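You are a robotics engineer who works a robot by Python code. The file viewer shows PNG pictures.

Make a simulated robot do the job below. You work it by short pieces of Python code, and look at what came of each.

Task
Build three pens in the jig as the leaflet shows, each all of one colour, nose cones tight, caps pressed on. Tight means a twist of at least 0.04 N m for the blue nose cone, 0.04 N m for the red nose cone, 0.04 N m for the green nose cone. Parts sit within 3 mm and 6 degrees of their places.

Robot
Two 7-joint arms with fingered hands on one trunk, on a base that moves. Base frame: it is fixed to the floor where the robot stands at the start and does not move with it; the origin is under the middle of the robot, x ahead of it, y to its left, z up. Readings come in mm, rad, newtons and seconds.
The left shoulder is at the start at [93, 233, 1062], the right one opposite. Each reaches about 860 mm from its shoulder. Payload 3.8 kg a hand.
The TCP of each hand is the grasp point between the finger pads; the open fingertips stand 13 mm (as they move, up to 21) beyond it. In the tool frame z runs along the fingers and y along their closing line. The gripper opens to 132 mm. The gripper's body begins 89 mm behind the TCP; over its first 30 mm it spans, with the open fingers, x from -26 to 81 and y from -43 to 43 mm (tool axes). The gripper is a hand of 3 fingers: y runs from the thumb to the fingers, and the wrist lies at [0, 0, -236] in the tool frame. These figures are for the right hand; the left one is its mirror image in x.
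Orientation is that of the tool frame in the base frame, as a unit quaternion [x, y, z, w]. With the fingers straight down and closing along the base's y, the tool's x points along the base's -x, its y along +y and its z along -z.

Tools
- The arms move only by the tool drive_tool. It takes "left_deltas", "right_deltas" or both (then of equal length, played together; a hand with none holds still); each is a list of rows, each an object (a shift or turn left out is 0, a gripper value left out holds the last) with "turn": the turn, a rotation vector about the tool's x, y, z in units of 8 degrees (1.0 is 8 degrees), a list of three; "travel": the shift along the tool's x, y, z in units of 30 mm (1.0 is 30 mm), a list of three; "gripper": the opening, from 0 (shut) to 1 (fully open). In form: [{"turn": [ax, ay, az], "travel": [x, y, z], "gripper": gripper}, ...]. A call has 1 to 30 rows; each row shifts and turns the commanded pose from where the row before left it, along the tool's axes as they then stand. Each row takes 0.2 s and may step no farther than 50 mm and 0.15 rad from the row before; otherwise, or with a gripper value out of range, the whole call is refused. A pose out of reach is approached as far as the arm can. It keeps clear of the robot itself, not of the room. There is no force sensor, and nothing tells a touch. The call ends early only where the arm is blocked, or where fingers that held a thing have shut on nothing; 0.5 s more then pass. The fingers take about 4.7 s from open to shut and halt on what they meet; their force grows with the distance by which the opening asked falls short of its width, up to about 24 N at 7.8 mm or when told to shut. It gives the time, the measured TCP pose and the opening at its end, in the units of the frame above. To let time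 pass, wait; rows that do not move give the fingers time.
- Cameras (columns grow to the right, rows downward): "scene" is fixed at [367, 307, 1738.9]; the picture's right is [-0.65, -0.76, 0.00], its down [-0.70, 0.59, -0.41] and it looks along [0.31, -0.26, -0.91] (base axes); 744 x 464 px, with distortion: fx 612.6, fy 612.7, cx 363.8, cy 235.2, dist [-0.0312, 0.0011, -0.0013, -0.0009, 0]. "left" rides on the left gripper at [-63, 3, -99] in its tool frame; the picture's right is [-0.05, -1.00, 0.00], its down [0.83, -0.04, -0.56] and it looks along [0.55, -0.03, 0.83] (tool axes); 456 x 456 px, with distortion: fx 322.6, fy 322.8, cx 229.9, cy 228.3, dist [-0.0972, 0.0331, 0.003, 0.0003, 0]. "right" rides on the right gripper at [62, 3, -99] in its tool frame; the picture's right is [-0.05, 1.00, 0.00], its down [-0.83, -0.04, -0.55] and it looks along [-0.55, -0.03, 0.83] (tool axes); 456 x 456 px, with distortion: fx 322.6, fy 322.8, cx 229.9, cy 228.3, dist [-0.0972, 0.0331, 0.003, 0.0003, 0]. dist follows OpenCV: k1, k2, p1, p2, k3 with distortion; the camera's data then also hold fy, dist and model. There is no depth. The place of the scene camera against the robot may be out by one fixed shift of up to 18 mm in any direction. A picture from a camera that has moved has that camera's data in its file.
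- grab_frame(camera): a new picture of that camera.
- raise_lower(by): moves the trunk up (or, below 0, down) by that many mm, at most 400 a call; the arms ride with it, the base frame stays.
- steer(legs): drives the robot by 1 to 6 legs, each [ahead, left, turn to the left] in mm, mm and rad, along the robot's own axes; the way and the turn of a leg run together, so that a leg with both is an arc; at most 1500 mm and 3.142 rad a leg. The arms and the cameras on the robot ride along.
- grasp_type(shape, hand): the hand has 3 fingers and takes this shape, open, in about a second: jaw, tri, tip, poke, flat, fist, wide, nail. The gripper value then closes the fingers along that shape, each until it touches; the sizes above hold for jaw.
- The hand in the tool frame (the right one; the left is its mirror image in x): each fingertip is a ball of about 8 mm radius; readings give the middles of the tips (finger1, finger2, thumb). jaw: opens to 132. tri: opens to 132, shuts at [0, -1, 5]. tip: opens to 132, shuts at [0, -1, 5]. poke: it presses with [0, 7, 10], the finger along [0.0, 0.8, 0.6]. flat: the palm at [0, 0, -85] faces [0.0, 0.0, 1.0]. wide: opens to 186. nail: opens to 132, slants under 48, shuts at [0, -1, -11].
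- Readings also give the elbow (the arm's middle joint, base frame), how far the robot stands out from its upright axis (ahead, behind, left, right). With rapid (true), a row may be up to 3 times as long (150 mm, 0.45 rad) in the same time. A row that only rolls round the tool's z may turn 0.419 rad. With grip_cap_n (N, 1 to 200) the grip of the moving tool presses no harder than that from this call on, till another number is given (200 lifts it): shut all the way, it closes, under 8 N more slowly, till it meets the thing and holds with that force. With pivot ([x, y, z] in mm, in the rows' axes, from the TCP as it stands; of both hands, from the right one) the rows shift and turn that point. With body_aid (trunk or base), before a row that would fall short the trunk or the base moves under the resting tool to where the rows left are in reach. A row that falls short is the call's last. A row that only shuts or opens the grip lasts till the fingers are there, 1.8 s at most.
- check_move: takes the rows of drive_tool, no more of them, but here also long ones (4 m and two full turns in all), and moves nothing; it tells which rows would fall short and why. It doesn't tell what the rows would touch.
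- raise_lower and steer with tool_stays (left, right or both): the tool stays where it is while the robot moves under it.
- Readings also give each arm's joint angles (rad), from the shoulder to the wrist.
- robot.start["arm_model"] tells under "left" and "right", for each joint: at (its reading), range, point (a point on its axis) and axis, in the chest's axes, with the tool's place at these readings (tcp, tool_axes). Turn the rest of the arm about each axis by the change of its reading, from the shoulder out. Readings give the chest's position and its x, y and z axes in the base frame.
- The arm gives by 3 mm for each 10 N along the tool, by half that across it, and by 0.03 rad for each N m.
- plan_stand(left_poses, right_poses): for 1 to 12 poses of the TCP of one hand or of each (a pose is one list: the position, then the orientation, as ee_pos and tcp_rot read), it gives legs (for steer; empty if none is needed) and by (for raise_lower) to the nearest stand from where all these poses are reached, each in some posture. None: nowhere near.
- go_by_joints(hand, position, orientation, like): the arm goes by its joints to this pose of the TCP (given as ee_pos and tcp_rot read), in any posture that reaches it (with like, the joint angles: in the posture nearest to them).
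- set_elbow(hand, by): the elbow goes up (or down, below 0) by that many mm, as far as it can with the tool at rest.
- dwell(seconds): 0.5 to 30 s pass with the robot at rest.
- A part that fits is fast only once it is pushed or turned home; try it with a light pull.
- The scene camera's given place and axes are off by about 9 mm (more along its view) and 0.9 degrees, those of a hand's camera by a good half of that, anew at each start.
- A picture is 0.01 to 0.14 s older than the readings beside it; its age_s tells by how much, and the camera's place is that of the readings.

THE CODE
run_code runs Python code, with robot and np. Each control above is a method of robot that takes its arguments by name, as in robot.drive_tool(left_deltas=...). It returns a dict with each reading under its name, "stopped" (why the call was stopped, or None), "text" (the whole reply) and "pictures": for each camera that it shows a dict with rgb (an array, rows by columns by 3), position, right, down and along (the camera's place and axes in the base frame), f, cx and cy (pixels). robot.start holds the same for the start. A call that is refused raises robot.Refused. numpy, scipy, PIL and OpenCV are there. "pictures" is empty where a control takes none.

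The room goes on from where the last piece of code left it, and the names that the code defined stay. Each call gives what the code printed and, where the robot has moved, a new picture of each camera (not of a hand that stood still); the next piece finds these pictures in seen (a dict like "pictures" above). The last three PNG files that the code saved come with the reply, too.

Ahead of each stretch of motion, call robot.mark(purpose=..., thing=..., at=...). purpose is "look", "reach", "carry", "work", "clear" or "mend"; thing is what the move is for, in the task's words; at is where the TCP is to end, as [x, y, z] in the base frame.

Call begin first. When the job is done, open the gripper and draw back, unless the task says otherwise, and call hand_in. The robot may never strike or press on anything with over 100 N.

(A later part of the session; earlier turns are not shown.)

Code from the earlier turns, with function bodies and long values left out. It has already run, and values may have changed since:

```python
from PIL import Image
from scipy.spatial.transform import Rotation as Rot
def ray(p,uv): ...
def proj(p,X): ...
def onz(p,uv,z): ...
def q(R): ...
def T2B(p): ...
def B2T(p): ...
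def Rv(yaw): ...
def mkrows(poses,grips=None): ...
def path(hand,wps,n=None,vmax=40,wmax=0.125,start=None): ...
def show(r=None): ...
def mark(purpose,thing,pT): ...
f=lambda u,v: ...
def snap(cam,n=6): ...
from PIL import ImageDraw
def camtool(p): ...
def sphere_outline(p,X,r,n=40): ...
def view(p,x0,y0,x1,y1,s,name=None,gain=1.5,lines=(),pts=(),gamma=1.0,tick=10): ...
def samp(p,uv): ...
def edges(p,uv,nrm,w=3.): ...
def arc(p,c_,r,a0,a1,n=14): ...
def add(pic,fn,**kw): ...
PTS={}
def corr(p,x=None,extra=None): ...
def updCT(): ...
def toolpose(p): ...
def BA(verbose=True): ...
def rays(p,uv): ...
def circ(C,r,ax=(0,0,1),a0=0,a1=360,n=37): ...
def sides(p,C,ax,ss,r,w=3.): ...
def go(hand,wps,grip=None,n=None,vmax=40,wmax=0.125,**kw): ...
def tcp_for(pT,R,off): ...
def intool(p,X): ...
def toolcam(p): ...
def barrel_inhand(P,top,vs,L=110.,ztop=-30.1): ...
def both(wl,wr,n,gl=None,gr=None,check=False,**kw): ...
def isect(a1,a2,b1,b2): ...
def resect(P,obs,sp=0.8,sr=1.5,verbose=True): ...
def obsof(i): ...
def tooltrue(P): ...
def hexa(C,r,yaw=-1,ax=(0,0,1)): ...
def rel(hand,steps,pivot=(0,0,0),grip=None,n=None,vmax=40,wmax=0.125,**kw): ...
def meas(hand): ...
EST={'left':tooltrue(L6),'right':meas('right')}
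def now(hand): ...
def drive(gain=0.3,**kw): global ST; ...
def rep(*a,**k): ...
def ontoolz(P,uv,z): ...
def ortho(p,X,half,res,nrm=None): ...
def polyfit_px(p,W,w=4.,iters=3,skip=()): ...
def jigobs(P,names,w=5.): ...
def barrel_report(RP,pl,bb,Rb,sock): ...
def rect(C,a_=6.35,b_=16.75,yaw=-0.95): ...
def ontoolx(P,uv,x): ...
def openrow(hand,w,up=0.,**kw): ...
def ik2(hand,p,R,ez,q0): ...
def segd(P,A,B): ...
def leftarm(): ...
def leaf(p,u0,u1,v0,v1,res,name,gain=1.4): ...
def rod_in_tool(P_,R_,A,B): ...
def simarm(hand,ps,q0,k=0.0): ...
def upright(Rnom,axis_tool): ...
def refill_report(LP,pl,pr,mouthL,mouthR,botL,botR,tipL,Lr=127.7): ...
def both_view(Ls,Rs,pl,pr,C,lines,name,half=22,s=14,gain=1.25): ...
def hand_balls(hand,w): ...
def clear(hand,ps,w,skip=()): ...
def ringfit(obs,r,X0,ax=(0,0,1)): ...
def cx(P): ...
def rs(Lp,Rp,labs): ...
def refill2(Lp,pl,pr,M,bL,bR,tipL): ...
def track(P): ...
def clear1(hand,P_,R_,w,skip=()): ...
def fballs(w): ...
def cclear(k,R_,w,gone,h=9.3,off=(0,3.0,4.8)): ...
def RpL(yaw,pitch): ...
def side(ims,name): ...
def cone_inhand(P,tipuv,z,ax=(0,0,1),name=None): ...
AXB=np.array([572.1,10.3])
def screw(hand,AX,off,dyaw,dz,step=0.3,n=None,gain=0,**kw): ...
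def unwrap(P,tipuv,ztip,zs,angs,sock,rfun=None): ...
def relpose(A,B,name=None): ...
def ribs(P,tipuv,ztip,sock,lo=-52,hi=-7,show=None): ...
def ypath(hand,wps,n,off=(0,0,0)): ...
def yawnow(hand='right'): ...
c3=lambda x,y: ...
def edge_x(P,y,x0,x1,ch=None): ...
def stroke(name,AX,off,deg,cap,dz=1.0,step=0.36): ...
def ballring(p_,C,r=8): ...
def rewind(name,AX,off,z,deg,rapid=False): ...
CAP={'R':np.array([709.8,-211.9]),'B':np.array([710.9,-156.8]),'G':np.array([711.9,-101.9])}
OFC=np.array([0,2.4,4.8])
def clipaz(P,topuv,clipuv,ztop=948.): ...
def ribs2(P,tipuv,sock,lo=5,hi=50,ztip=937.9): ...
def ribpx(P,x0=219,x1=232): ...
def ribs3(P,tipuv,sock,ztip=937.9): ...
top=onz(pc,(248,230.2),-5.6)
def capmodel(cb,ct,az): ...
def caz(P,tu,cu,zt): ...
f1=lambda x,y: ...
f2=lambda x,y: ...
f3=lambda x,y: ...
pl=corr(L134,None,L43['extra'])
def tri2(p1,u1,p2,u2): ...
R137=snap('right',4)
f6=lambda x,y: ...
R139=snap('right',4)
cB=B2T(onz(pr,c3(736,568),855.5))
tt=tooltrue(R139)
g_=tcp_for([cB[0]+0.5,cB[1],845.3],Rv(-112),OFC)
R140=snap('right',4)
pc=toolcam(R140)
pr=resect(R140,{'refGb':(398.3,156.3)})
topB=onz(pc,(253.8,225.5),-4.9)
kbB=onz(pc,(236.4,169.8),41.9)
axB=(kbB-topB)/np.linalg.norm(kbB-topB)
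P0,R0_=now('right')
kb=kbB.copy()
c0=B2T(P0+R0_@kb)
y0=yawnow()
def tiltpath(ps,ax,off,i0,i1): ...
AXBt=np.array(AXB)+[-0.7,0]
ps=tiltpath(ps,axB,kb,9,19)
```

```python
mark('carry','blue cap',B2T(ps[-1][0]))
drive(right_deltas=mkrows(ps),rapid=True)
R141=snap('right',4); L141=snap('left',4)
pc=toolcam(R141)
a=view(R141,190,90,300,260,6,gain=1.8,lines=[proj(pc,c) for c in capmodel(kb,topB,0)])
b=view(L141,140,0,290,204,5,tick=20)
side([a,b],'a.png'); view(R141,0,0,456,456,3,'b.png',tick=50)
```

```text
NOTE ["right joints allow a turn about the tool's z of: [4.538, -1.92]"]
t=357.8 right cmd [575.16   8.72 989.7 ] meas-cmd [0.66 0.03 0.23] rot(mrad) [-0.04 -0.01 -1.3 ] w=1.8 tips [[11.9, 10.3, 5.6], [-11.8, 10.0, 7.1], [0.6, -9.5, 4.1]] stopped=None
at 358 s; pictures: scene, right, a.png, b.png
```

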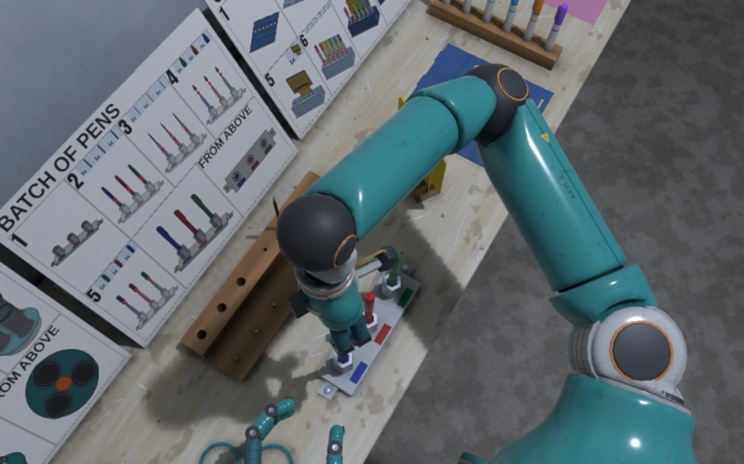

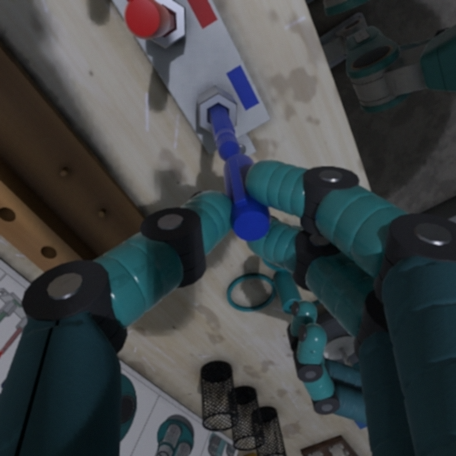

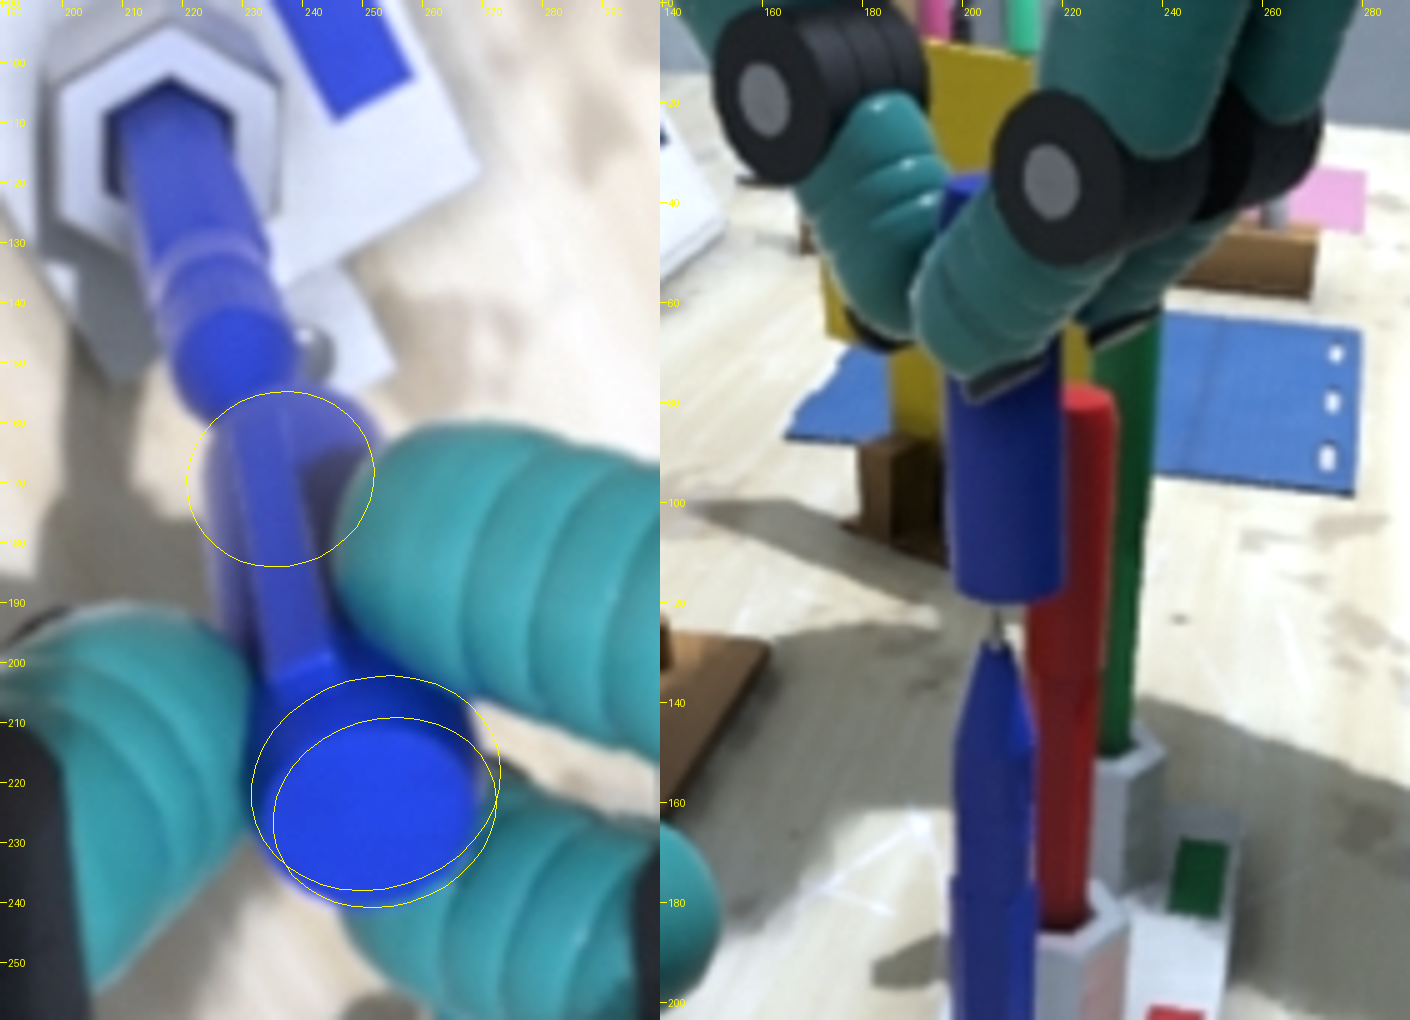

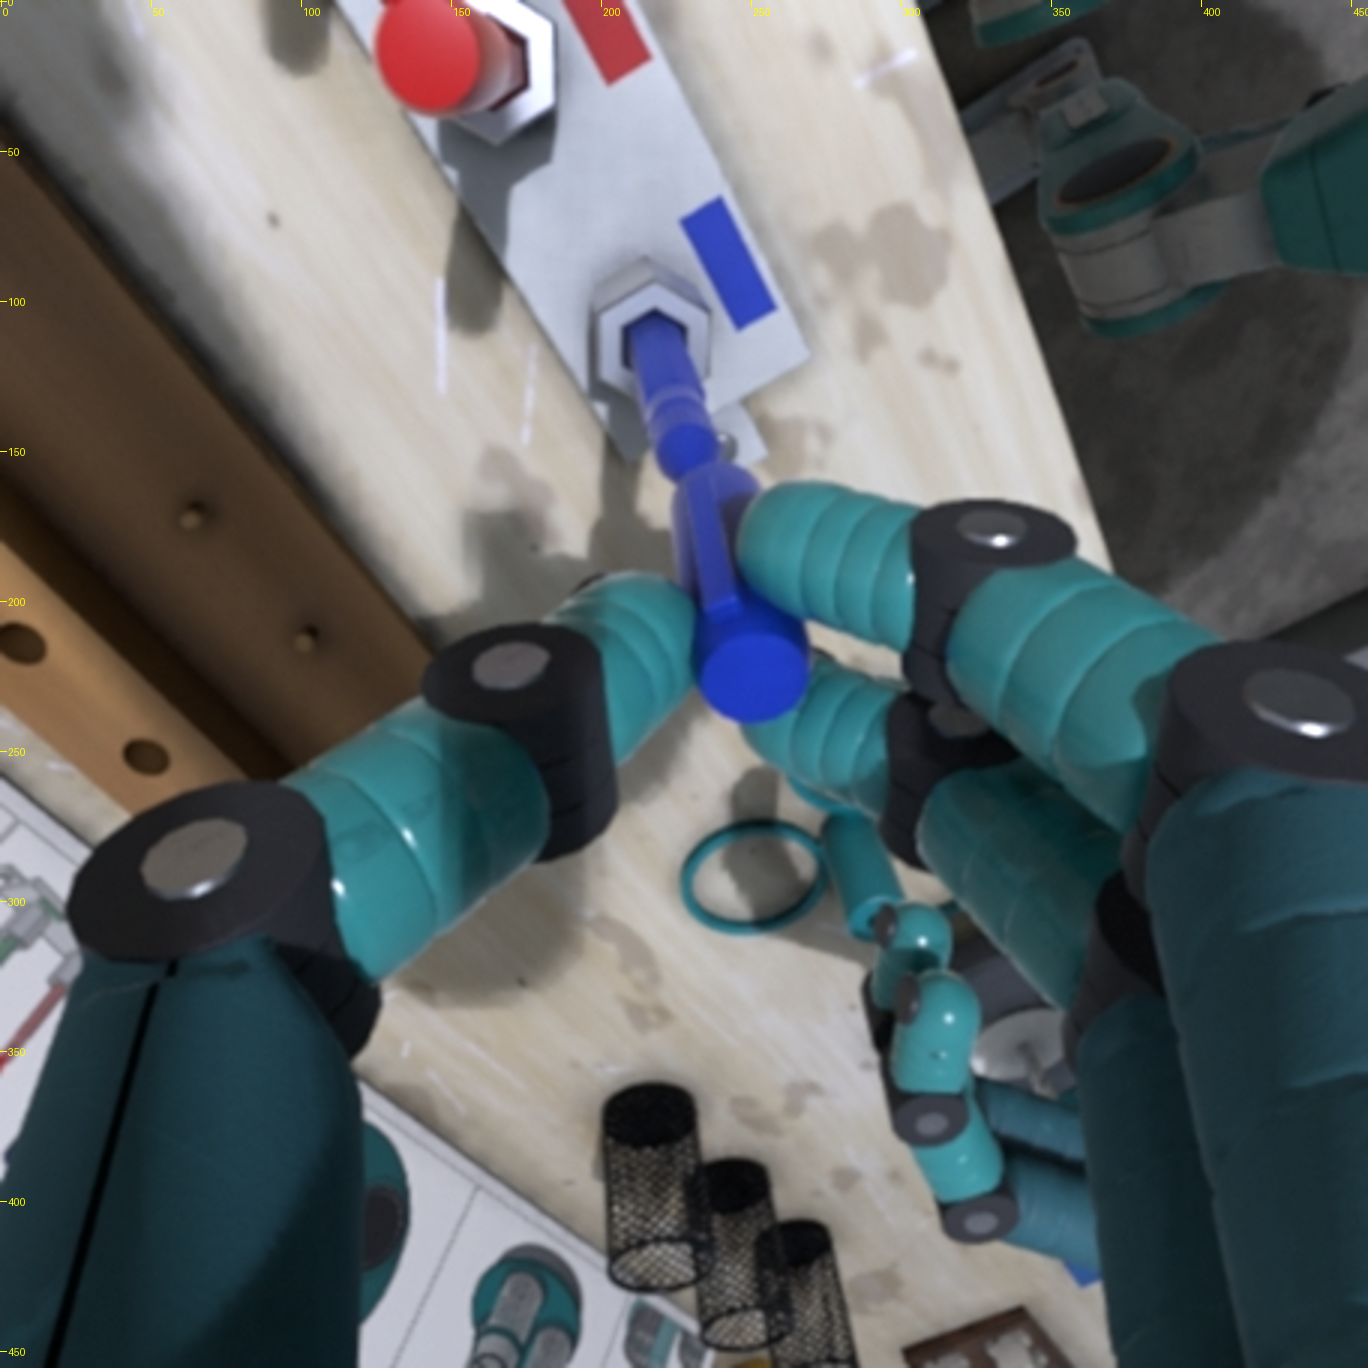

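```python
o=jigobs(R141,['labB','sockB']); o.update({'holeG':c3(146,757),'holeB':c3(21,643),'peg2':c3(191,518),'peg3':c3(304,643)})
pr=resect(R141,o); tt=tooltrue(R141)
topB=onz(pc,(251.1,225.0),-4.9); kb=onz(pc,(238.6,169.2),42.0); print(topB,kb)
axB=(kb-topB)/np.linalg.norm(kb-topB); print(np.degrees(axB[:2]))
print('tcp',B2T(tt[0]),'cap base',B2T(tt[0]+tt[1]@kb),'cap top',B2T(tt[0]+tt[1]@topB))
print('cap base tri',tri2(pl,(209.0,115.5),pr,(238.6,169.2)))
print('cone shoulder',B2T(onz(pr,(228.8,150.4),921.5)),tri2(pl,(206.2,146),pr,(228.8,150.4)))
print('left px of pen axis',proj(pl,T2B([*AXB,942])),proj(pl,T2B([*AXB,921.5])),proj(pl,T2B([*AXB,948])))
# clip bearing in the cap's own frame
def capaz(pc,top,ax,cu):
    for dz in (2.5,3.):
        o_,v=ray(pc,cu); c=top+ax*dz; X=o_+v*((c-o_)@ax)/(v@ax); d=X-c
        print('dz',dz,'r',np.linalg.norm(d).round(2),'angle from tool x',np.degrees(np.arctan2(d[1],d[0])).round(1))
capaz(pc,topB,axB,(240.8,202.4))
capaz(toolcam(R137),onz(toolcam(R137),(250.4,238.4),-11.3),np.array([0,0,1.]),(238.2,214.7))
a=view(R141,200,130,285,250,9,gain=1.6,lines=[proj(pc,c) for c in capmodel(kb,topB,0)]+[proj(pr,circ(T2B([*AXB,921.5]),5.6))],pts=[(240.8,202.4)]); b=view(L141,180,25,240,160,8,gain=1.6,pts=[(209,115.5),(206.2,146)])
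side([a,b],'a.png')
```

```text
labB [-1.55  0.25] 0.0;  sockB [-1.61  1.24] 0.19;
resect [ 10.06   0.06   1.44  26.2   -2.69 216.22] rms 6.3
[ 0.55  3.71 -4.9 ] [ 0.22  0.71 42.  ]
[-0.39 -3.66]
tcp [573.67  10.34 993.19] cap base [568.94  12.16 951.49] cap top [570.42  10.49 998.44]
cap base tri [569.58  13.65 948.59]
cone shoulder [570.99  14.12 921.5 ] [571.51  12.58 925.54]
left px of pen axis [206.94 122.47] [206.73 149.48] [207.01 113.97]
dz 2.5 r 8.06 angle from tool x -21.4
dz 3.0 r 7.79 angle from tool x -21.9
dz 2.5 r 8.32 angle from tool x -25.2
dz 3.0 r 8.04 angle from tool x -26.1
at 358 s; pictures: a.png
```

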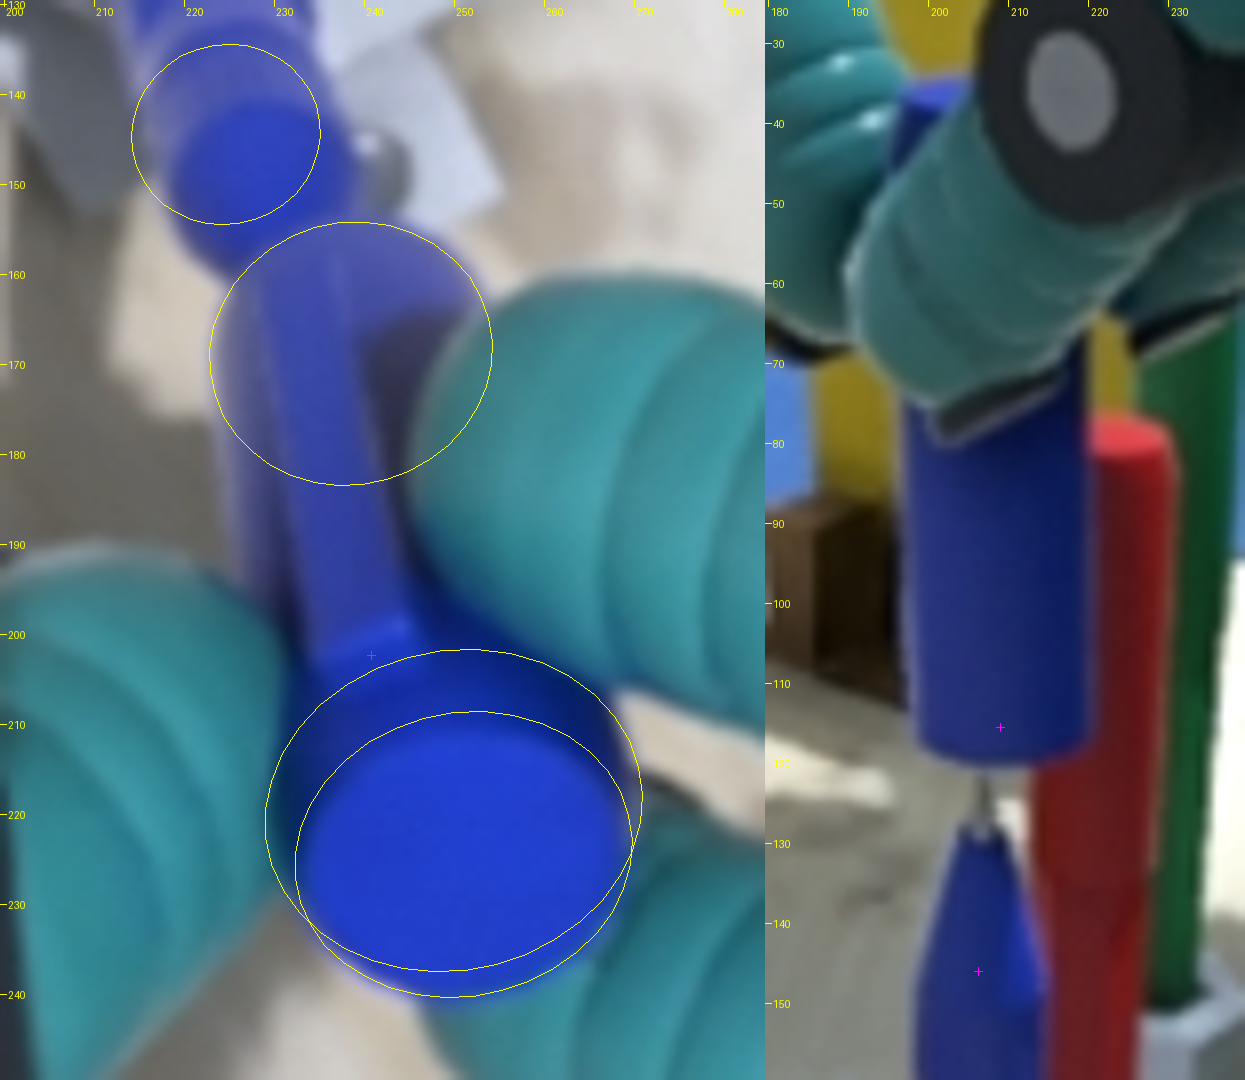

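```python
p0_=corr(R141)
for k in ['holeR','holeB','holeG','peg1','peg2','peg3','screwL']: print(k,(proj(p0_,PTS[k])*3+1).round())
R141['extra']=None
o=jigobs(R141,['labB','sockB'])
for uv in [c3(146,757),c3(21,643),c3(191,518),c3(304,643)]:
    k=min(['holeR','holeB','holeG','peg1','peg2','peg3'],key=lambda k:np.linalg.norm(proj(p0_,PTS[k])-uv)); e=proj(p0_,PTS[k])-uv; print(k,e)
    if np.linalg.norm(e)<5: o[k]=uv
pr=resect(R141,o); tt=tooltrue(R141)
print('tcp',B2T(tt[0]),'cap base',B2T(tt[0]+tt[1]@kb),'cap top',B2T(tt[0]+tt[1]@topB))
print('cap base tri',tri2(pl,(209.3,115.5),pr,(238.6,169.2)))
print('cone shoulder',B2T(onz(pr,(228.8,150.4),921.5)))
print('red top',B2T(onz(pr,c3(428,54),948)))
```

```text
holeR [ 23. 642.]
holeB [148. 755.]
holeG [258. 853.]
peg1 [196. 515.]
peg2 [308. 640.]
peg3 [407. 747.]
screwL [726. 448.]
  labB [-1.55  0.25] 0.0;  sockB [-1.61  1.24] 0.19;
holeB [ 0.55 -0.55]
holeR [ 0.55 -0.32]
peg1 [ 1.58 -0.91]
peg2 [ 1.39 -0.99]
resect [-1.32 -0.44  0.15  0.27  0.13 -0.65] rms 0.34
tcp [574.81   8.61 990.34] cap base [570.04  10.46 948.64] cap top [571.74   9.57 995.6 ]
cap base tri [570.3   11.03 947.4 ]
cone shoulder [571.81  10.2  921.5 ]
red top [570.85 -60.   948.  ]
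at 358 s; pictures: none, as the robot has not moved
```

```python
EST['right']=tt
cb=B2T(tt[0]+tt[1]@kb); sh=np.array([1.7,-0.3,0]); a_=B2T(tt[1]@axB)
rv=np.cross(a_,[0,0,-1.]); rv=(Rot.from_rotvec([0,0,np.radians(4)])*Rot.from_rotvec(rv)).as_rotvec(); print(np.degrees(rv))
mark('carry','blue cap',B2T(tt[0])+sh+[-1.5,0.8,-38])
rel('right',[(sh+[0,0,-9],rv),(sh+[0,0,-38],None)],pivot=kb,n=8,gain=0)
R142=snap('right',4); L142=snap('left',4)
a=view(R142,190,90,300,260,6,gain=1.8,lines=[proj(pc,c) for c in capmodel(kb,topB,0)])
b=view(L142,140,50,290,254,5,tick=20)
side([a,b],'a.png')
```

```text
[-1.01 -2.12  4.  ]
NOTE ["right joints allow a turn about the tool's z of: [4.363, -1.745]"]
t=359.8 right cmd [575.06   9.33 952.51] meas-cmd [-0.06  0.93  0.8 ] rot(mrad) [ 5.36 -2.41  1.42] w=1.8 tips [[11.9, 10.3, 5.6], [-11.8, 10.0, 7.1], [0.6, -9.5, 4.1]] stopped=None
at 360 s; pictures: scene, right, a.png
```

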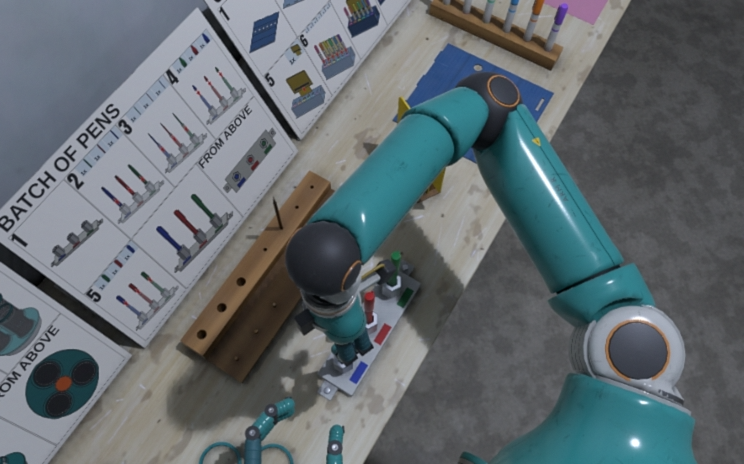

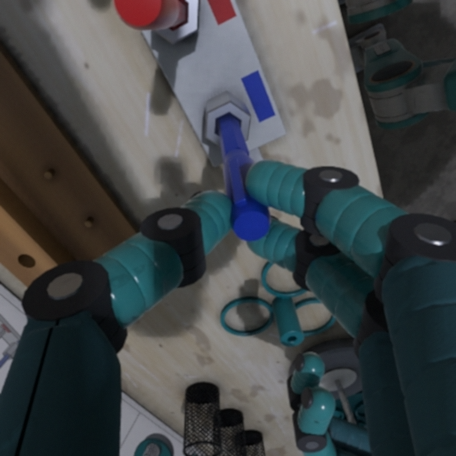

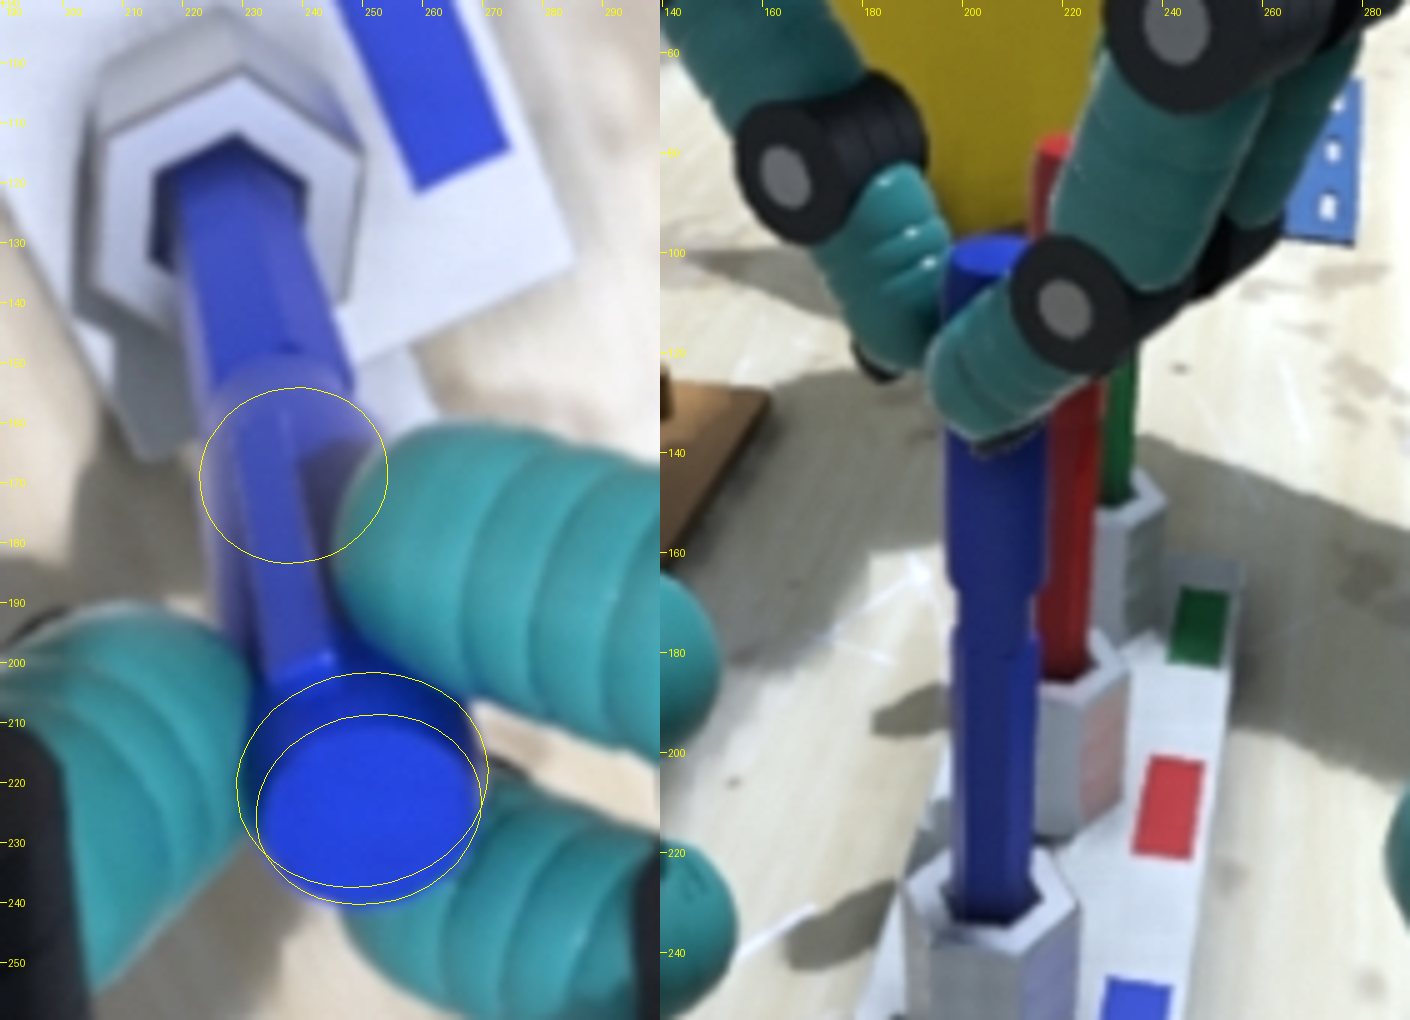

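```python
from scipy.ndimage import map_coordinates
def unroll(P,p,AX,z0,z1,rad=6.3):
    """mean colour profile across an upright barrel, along lines at radius rad; against azimuth (table frame)"""
    d=B2T(p['position'])[:2]-np.array(AX); az0=np.degrees(np.arctan2(d[1],d[0])); e=np.array([-d[1],d[0]])/np.linalg.norm(d); f=d/np.linalg.norm(d)
    S=np.arange(-9,9.01,0.05); Z=np.linspace(z0,z1,40); out=[]
    for z in Z:
        X=np.array([T2B([*(np.array(AX)+e*s+f*np.sqrt(max(rad**2-s*s,0))),z]) for s in S]); uv=proj(p,X)
        out.append(np.stack([map_coordinates(P['rgb'][...,c].astype(float),[uv[:,1],uv[:,0]],order=3) for c in range(3)],1))
    return az0,S,np.array(out)
def showprof(S,I,gain=1.5):
    im=Image.fromarray(np.clip(I*gain,0,255).astype(np.uint8)).resize((len(S)*2,200)); cv=Image.new('RGB',(len(S)*2,520),'white'); cv.paste(im,(0,0)); dr=ImageDraw.Draw(cv); m=I.mean(0)
    for s in range(-9,10): x=(s+9)*40; dr.line([(x,200),(x,520)],fill=(210,210,210)); dr.text((x+2,202),str(s),fill='black')
    for c,col in enumerate(('red','green','blue')): dr.line([(2*i,515-1.2*v) for i,v in enumerate(m[:,c])],fill=col)
    g=np.linalg.norm(np.gradient(m,axis=0),axis=1); dr.line([(2*i,515-min(300,100*v)) for i,v in enumerate(g)],fill='black')
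    return cv
o=jigobs(R142,['labB','sockB']); pr=resect(R142,o)
az,S,I=unroll(R142,pr,AXB,872,894); print('view azimuth',az); a=showprof(S,I)
az,S,I=unroll(L142,pl,AXB,856,890); print('view azimuth',az); b=showprof(S,I)
side([a,b],'a.png')
```

```text
labB [ 0.09 -0.41] 0.2;  sockB [0.22 0.59] 0.2;
resect [ 0.06 -0.1  -0.4   0.44  0.09 -0.48] rms 0.32
view azimuth -104.0998623324343
view azimuth 99.60449459032557
at 360 s; pictures: a.png
```

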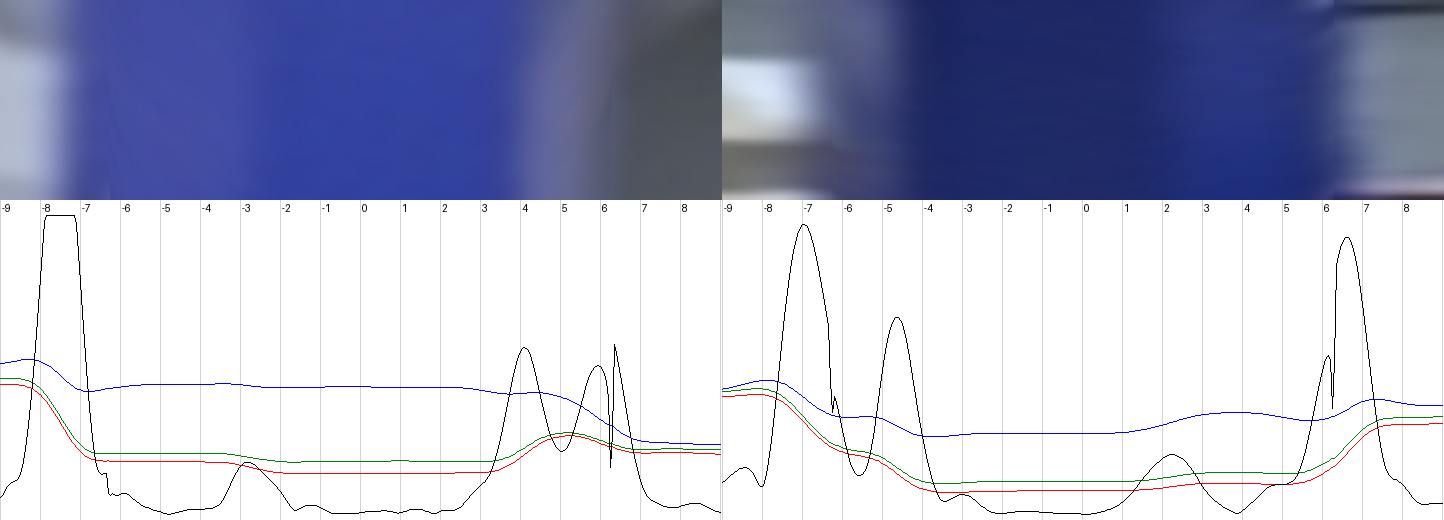

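```python
tt=tooltrue(R142); print('cap base',B2T(tt[0]+tt[1]@kb),'top',B2T(tt[0]+tt[1]@topB))
p_=B2T(now('right')[0]); mark('work','blue cap',p_+[0,-0.7,-19])
rel('right',[([0,-0.7,-19],None)],pivot=kb,n=7,gain=0,grip=0,grip_cap_n=12)
R143=snap('right',4); L143=snap('left',4)
a=view(R143,190,90,300,260,6,gain=1.8,lines=[proj(pc,c) for c in capmodel(kb,topB,0)])
b=view(L143,170,70,260,200,8,tick=10,pts=[proj(pl,T2B([*AXB,948]))])
side([a,b],'a.png')
```

```text
cap base [571.38  11.03 911.38] top [571.26  10.75 958.37]
NOTE ["right joints allow a turn about the tool's z of: [4.363, -1.745]"]
t=361.7 right cmd [575.06   8.63 933.51] meas-cmd [1.8  0.79 5.14] rot(mrad) [ 7.77 -3.92 -0.73] w=2.1 tips [[11.9, 10.3, 5.6], [-11.3, 5.0, 3.1], [-0.7, -8.0, 2.9]] stopped=None
at 362 s; pictures: scene, right, a.png
```

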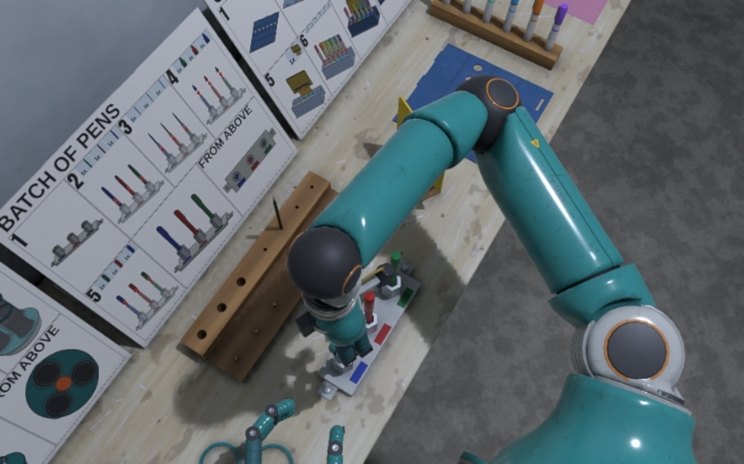

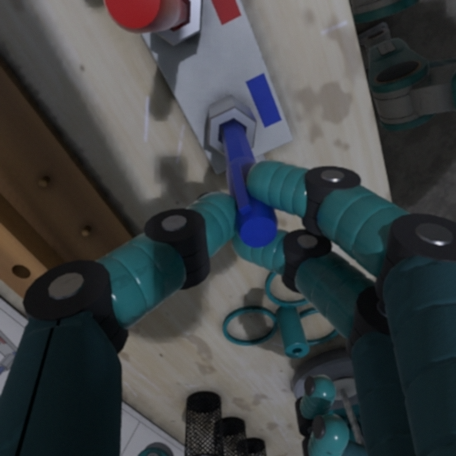

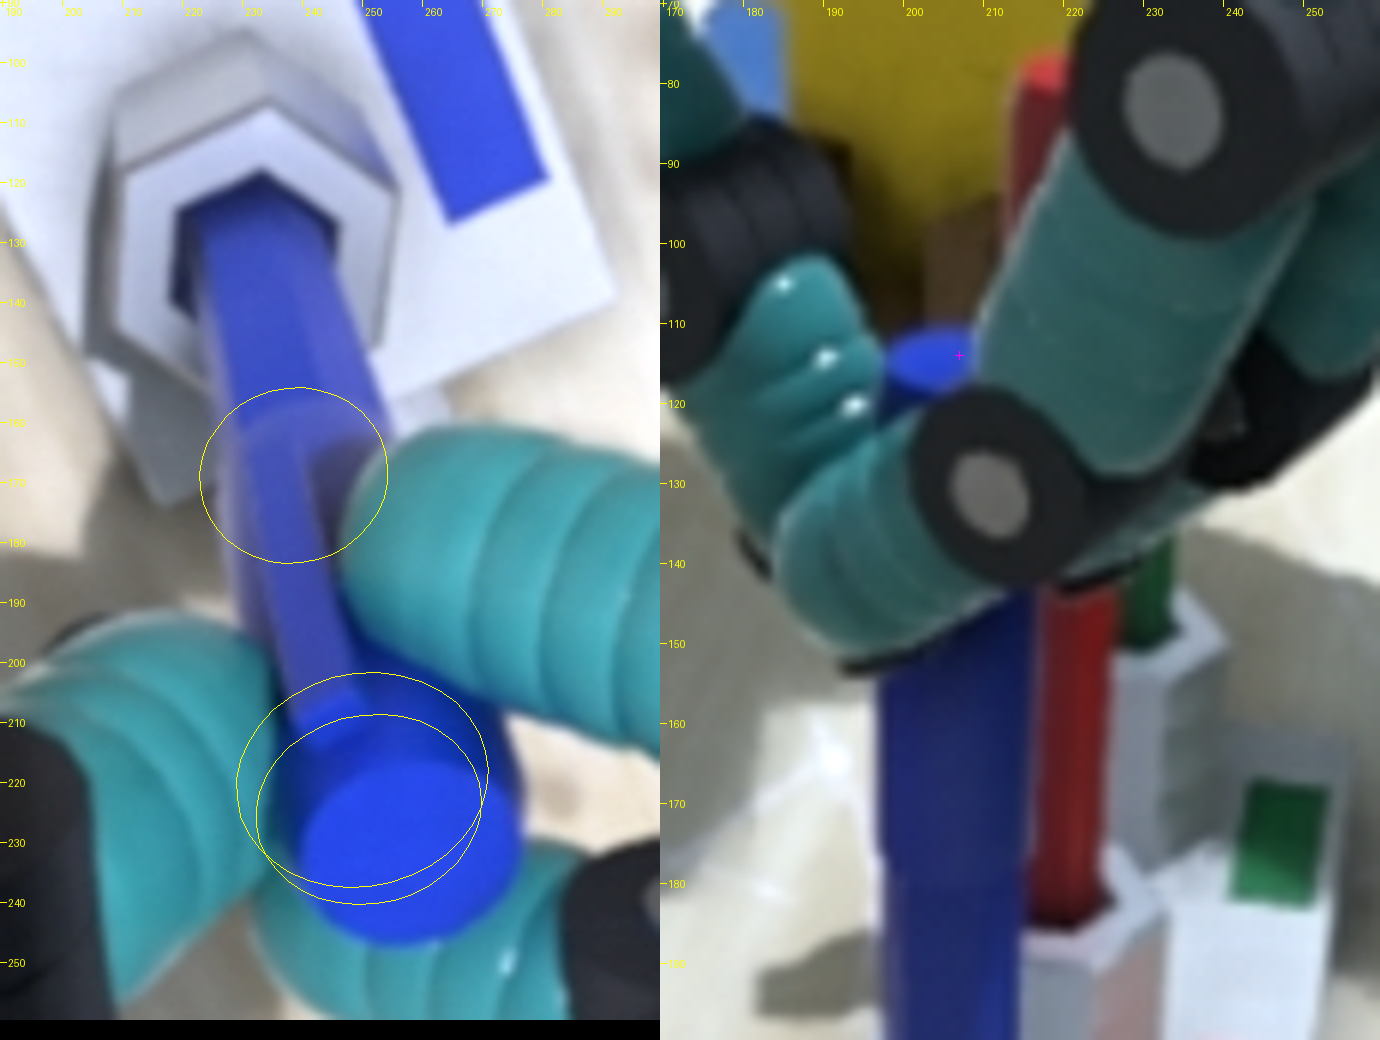

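```python
p_=B2T(now('right')[0]); mark('work','blue cap',p_+[0.5,0,11.5])
rel('right',[([0.5,0,11.5],None)],pivot=kb,n=4,gain=0)
R144=snap('right',4); L144=snap('left',4)
side([view(L142,180,90,235,240,7,gain=1.9),view(L143,180,90,235,240,7,gain=1.9),view(L144,180,90,235,240,7,gain=1.9),view(R144,205,95,295,260,6,gain=1.6)],'a.png')
```

```text
NOTE ["right joints allow a turn about the tool's z of: [4.363, -1.745]"]
t=363.0 right cmd [575.56   8.63 945.01] meas-cmd [ 1.09  0.46 -1.14] rot(mrad) [ 4.31  0.84 -0.09] w=2.1 tips [[11.9, 10.3, 5.6], [-11.3, 5.0, 3.1], [-0.7, -8.0, 2.9]] stopped=None
at 363 s; pictures: scene, right, a.png
```

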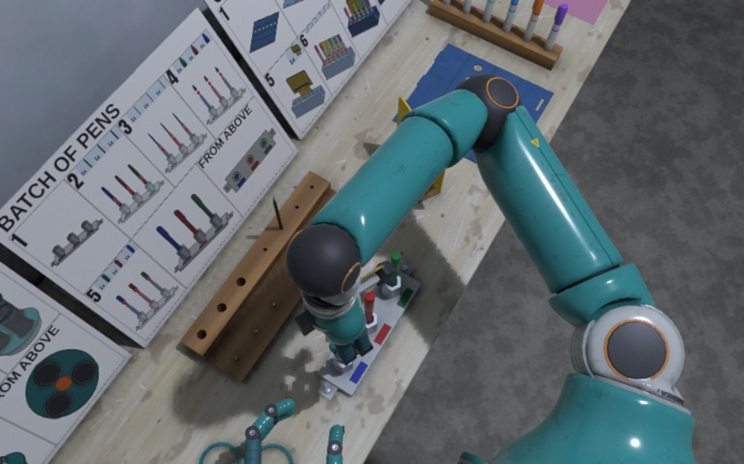

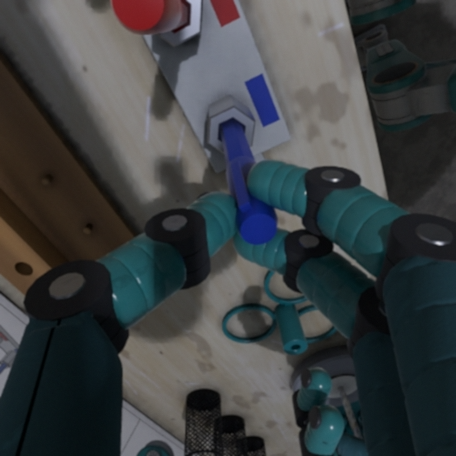

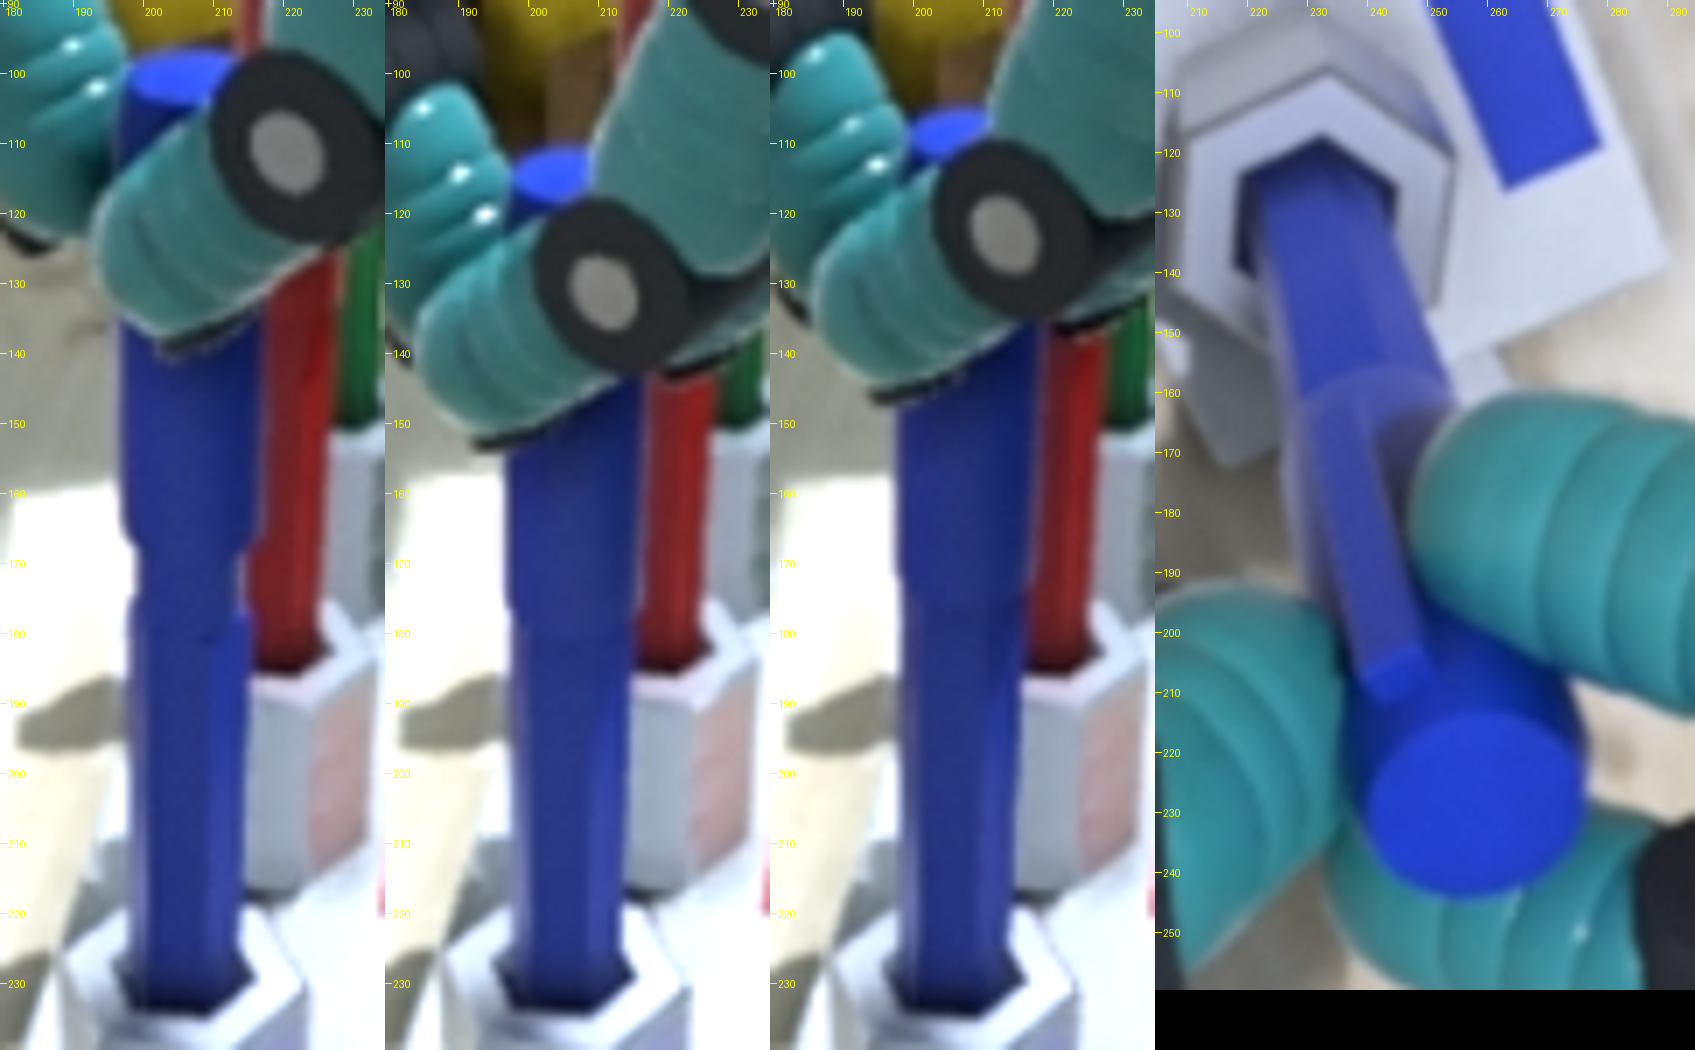

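```python
f7=lambda x,y:(205+(x-1155+.5)/6-.5,95+(y+.5)/6-.5)
caz(R144,f7(1476,804),f7(1398,674),951.5)
o=jigobs(R144,['labB','sockB']); pr=resect(R144,o)
print('top',tri2(pl,(208.3,108.7),pr,f7(1476,804)))
az,S,I=unroll(R144,pr,AXB,872,894); print('view azimuth',az); a=showprof(S,I)
az,S,I=unroll(L144,pl,AXB,856,890); print('view azimuth',az); b=showprof(S,I)
side([a,b],'a.png')
```

```text
dz 2.5 r 8.11 az -84.4;  dz 3 r 7.83 az -83.7;  dz 3.5 r 7.55 az -82.9;  dz 4 r 7.27 az -82.1;
  labB [-0.4  0.6] 0.2;  sockB [-0.26  1.82] 0.19;
resect [-0.29 -0.62 -0.58  0.11  0.39 -0.43] rms 0.36
top [571.08  10.01 951.53]
view azimuth -102.2331200117292
view azimuth 99.60449459032557
at 363 s; pictures: a.png
```

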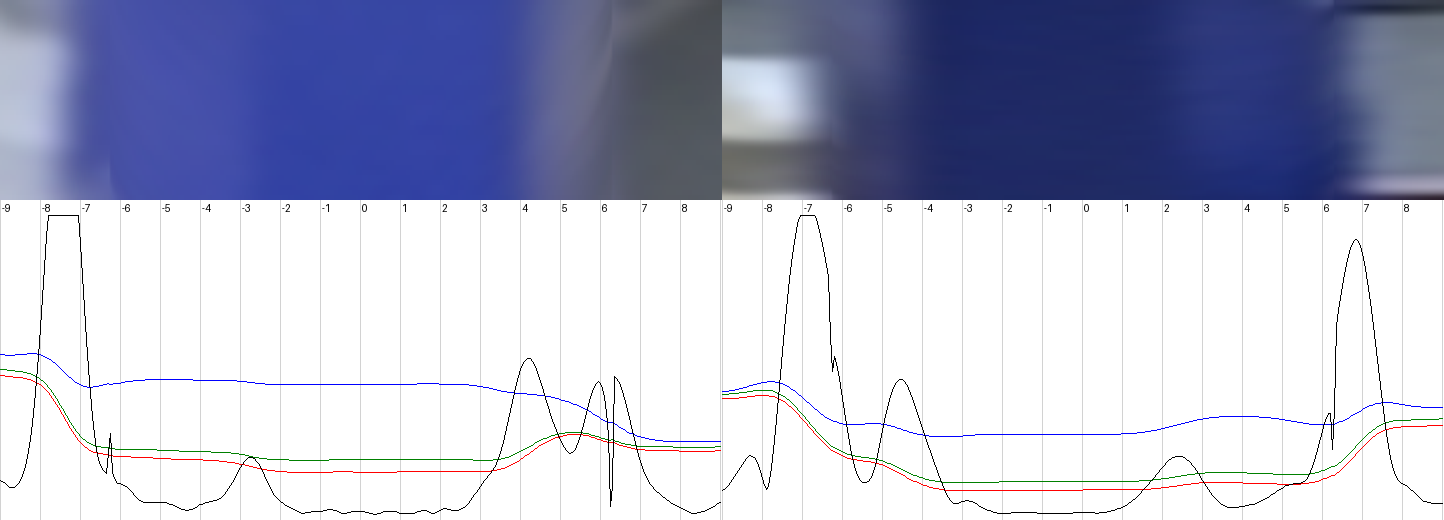

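```python
tt=tooltrue(R144); pv=tt[1].T@(T2B([571.1,10.0,940])-tt[0]); print(pv)
p_=B2T(now('right')[0]); mark('work','blue cap',p_+[0.5,0.2,-4.6])
rel('right',[([0.5,0.2,-4.6],[0,0,-np.radians(4.2)])],pivot=pv,n=3,gain=0)
mark('clear','blue cap',p_+[0.5,0.2,-4.6])
drive(right_deltas=[{'gripper':18/132}],gain=0)
R145=snap('right',4); L145=snap('left',4)
side([view(L145,170,40,260,240,5,gain=1.6,pts=[proj(pl,T2B([*AXB,948]))]),view(R145,205,95,295,260,6,gain=1.6)],'a.png')
```

```text
[0.57 4.84 4.01]
NOTE ["right joints allow a turn about the tool's z of: [4.363, -1.92]"]
t=363.8 right cmd [575.95   8.47 940.41] meas-cmd [ 0.31 -0.27  1.48] rot(mrad) [ 3.37 -1.16  0.01] w=2.2 tips [[11.9, 10.3, 5.6], [-11.7, 6.5, 3.7], [-0.7, -8.0, 2.9]] stopped=None
NOTE ["right joints allow a turn about the tool's z of: [4.363, -1.92]"]
t=365.3 right cmd [575.95   8.47 940.41] meas-cmd [ 0.2  -0.34  1.28] rot(mrad) [ 3.42 -1.07  0.38] w=19.5 tips [[12.3, 18.4, 5.3], [-12.6, 18.1, 4.8], [-0.2, -18.0, 4.0]] stopped=None
at 365 s; pictures: scene, right, a.png
```

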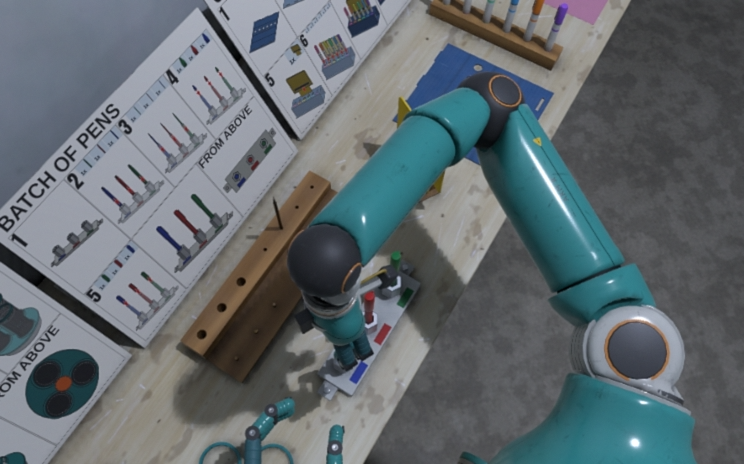

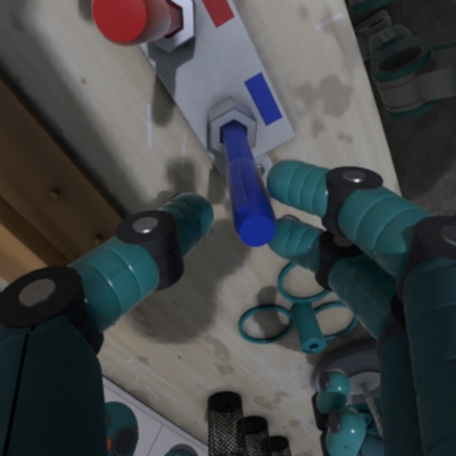

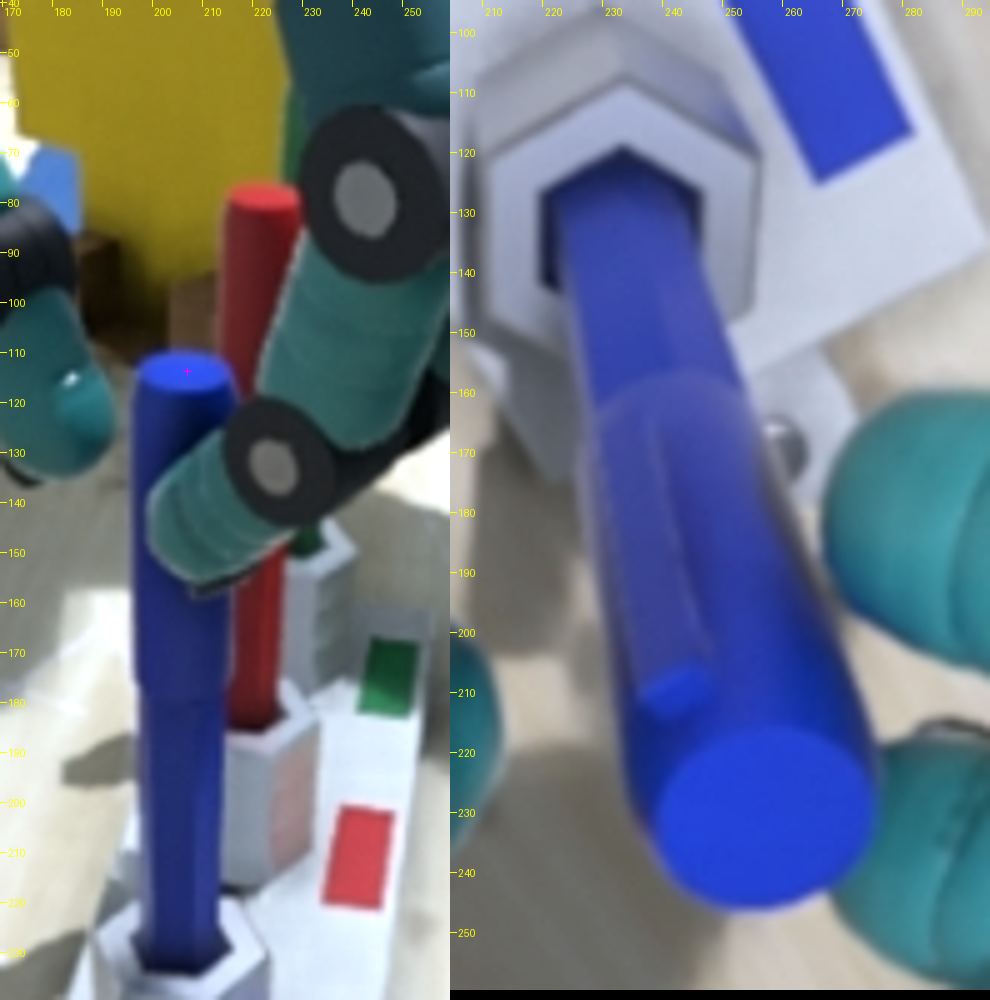

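```python
f8=lambda x,y:(205+(x-450+.5)/6-.5,95+(y+.5)/6-.5)
caz(R145,f8(764,816),f8(675,689),948)
o=jigobs(R145,['labB','sockB']); pr=resect(R145,o)
print('top',tri2(pl,(206.4,114),pr,f8(764,816)))
az,S,I=unroll(R145,pr,AXB,872,894); print('view azimuth',az); a=showprof(S,I)
az,S,I=unroll(L145,pl,AXB,856,890); print('view azimuth',az); b=showprof(S,I)
side([a,b],'a.png')
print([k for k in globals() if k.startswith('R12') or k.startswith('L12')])
side([view(R145,225,195,285,255,12,gain=1.6)]+[view(globals()[k],205,95,295,275,4,gain=1.6) for k in ('R127','R128','R129') if k in globals()],'b.png')
```

```text
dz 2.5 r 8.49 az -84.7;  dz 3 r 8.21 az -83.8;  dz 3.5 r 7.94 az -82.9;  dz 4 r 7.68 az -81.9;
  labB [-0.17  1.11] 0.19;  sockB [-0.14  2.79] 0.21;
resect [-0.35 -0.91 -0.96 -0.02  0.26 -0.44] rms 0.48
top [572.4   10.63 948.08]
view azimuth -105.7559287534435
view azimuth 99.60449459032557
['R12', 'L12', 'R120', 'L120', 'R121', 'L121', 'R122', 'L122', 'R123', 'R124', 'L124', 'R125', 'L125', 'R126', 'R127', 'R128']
at 365 s; pictures: a.png, b.png
```

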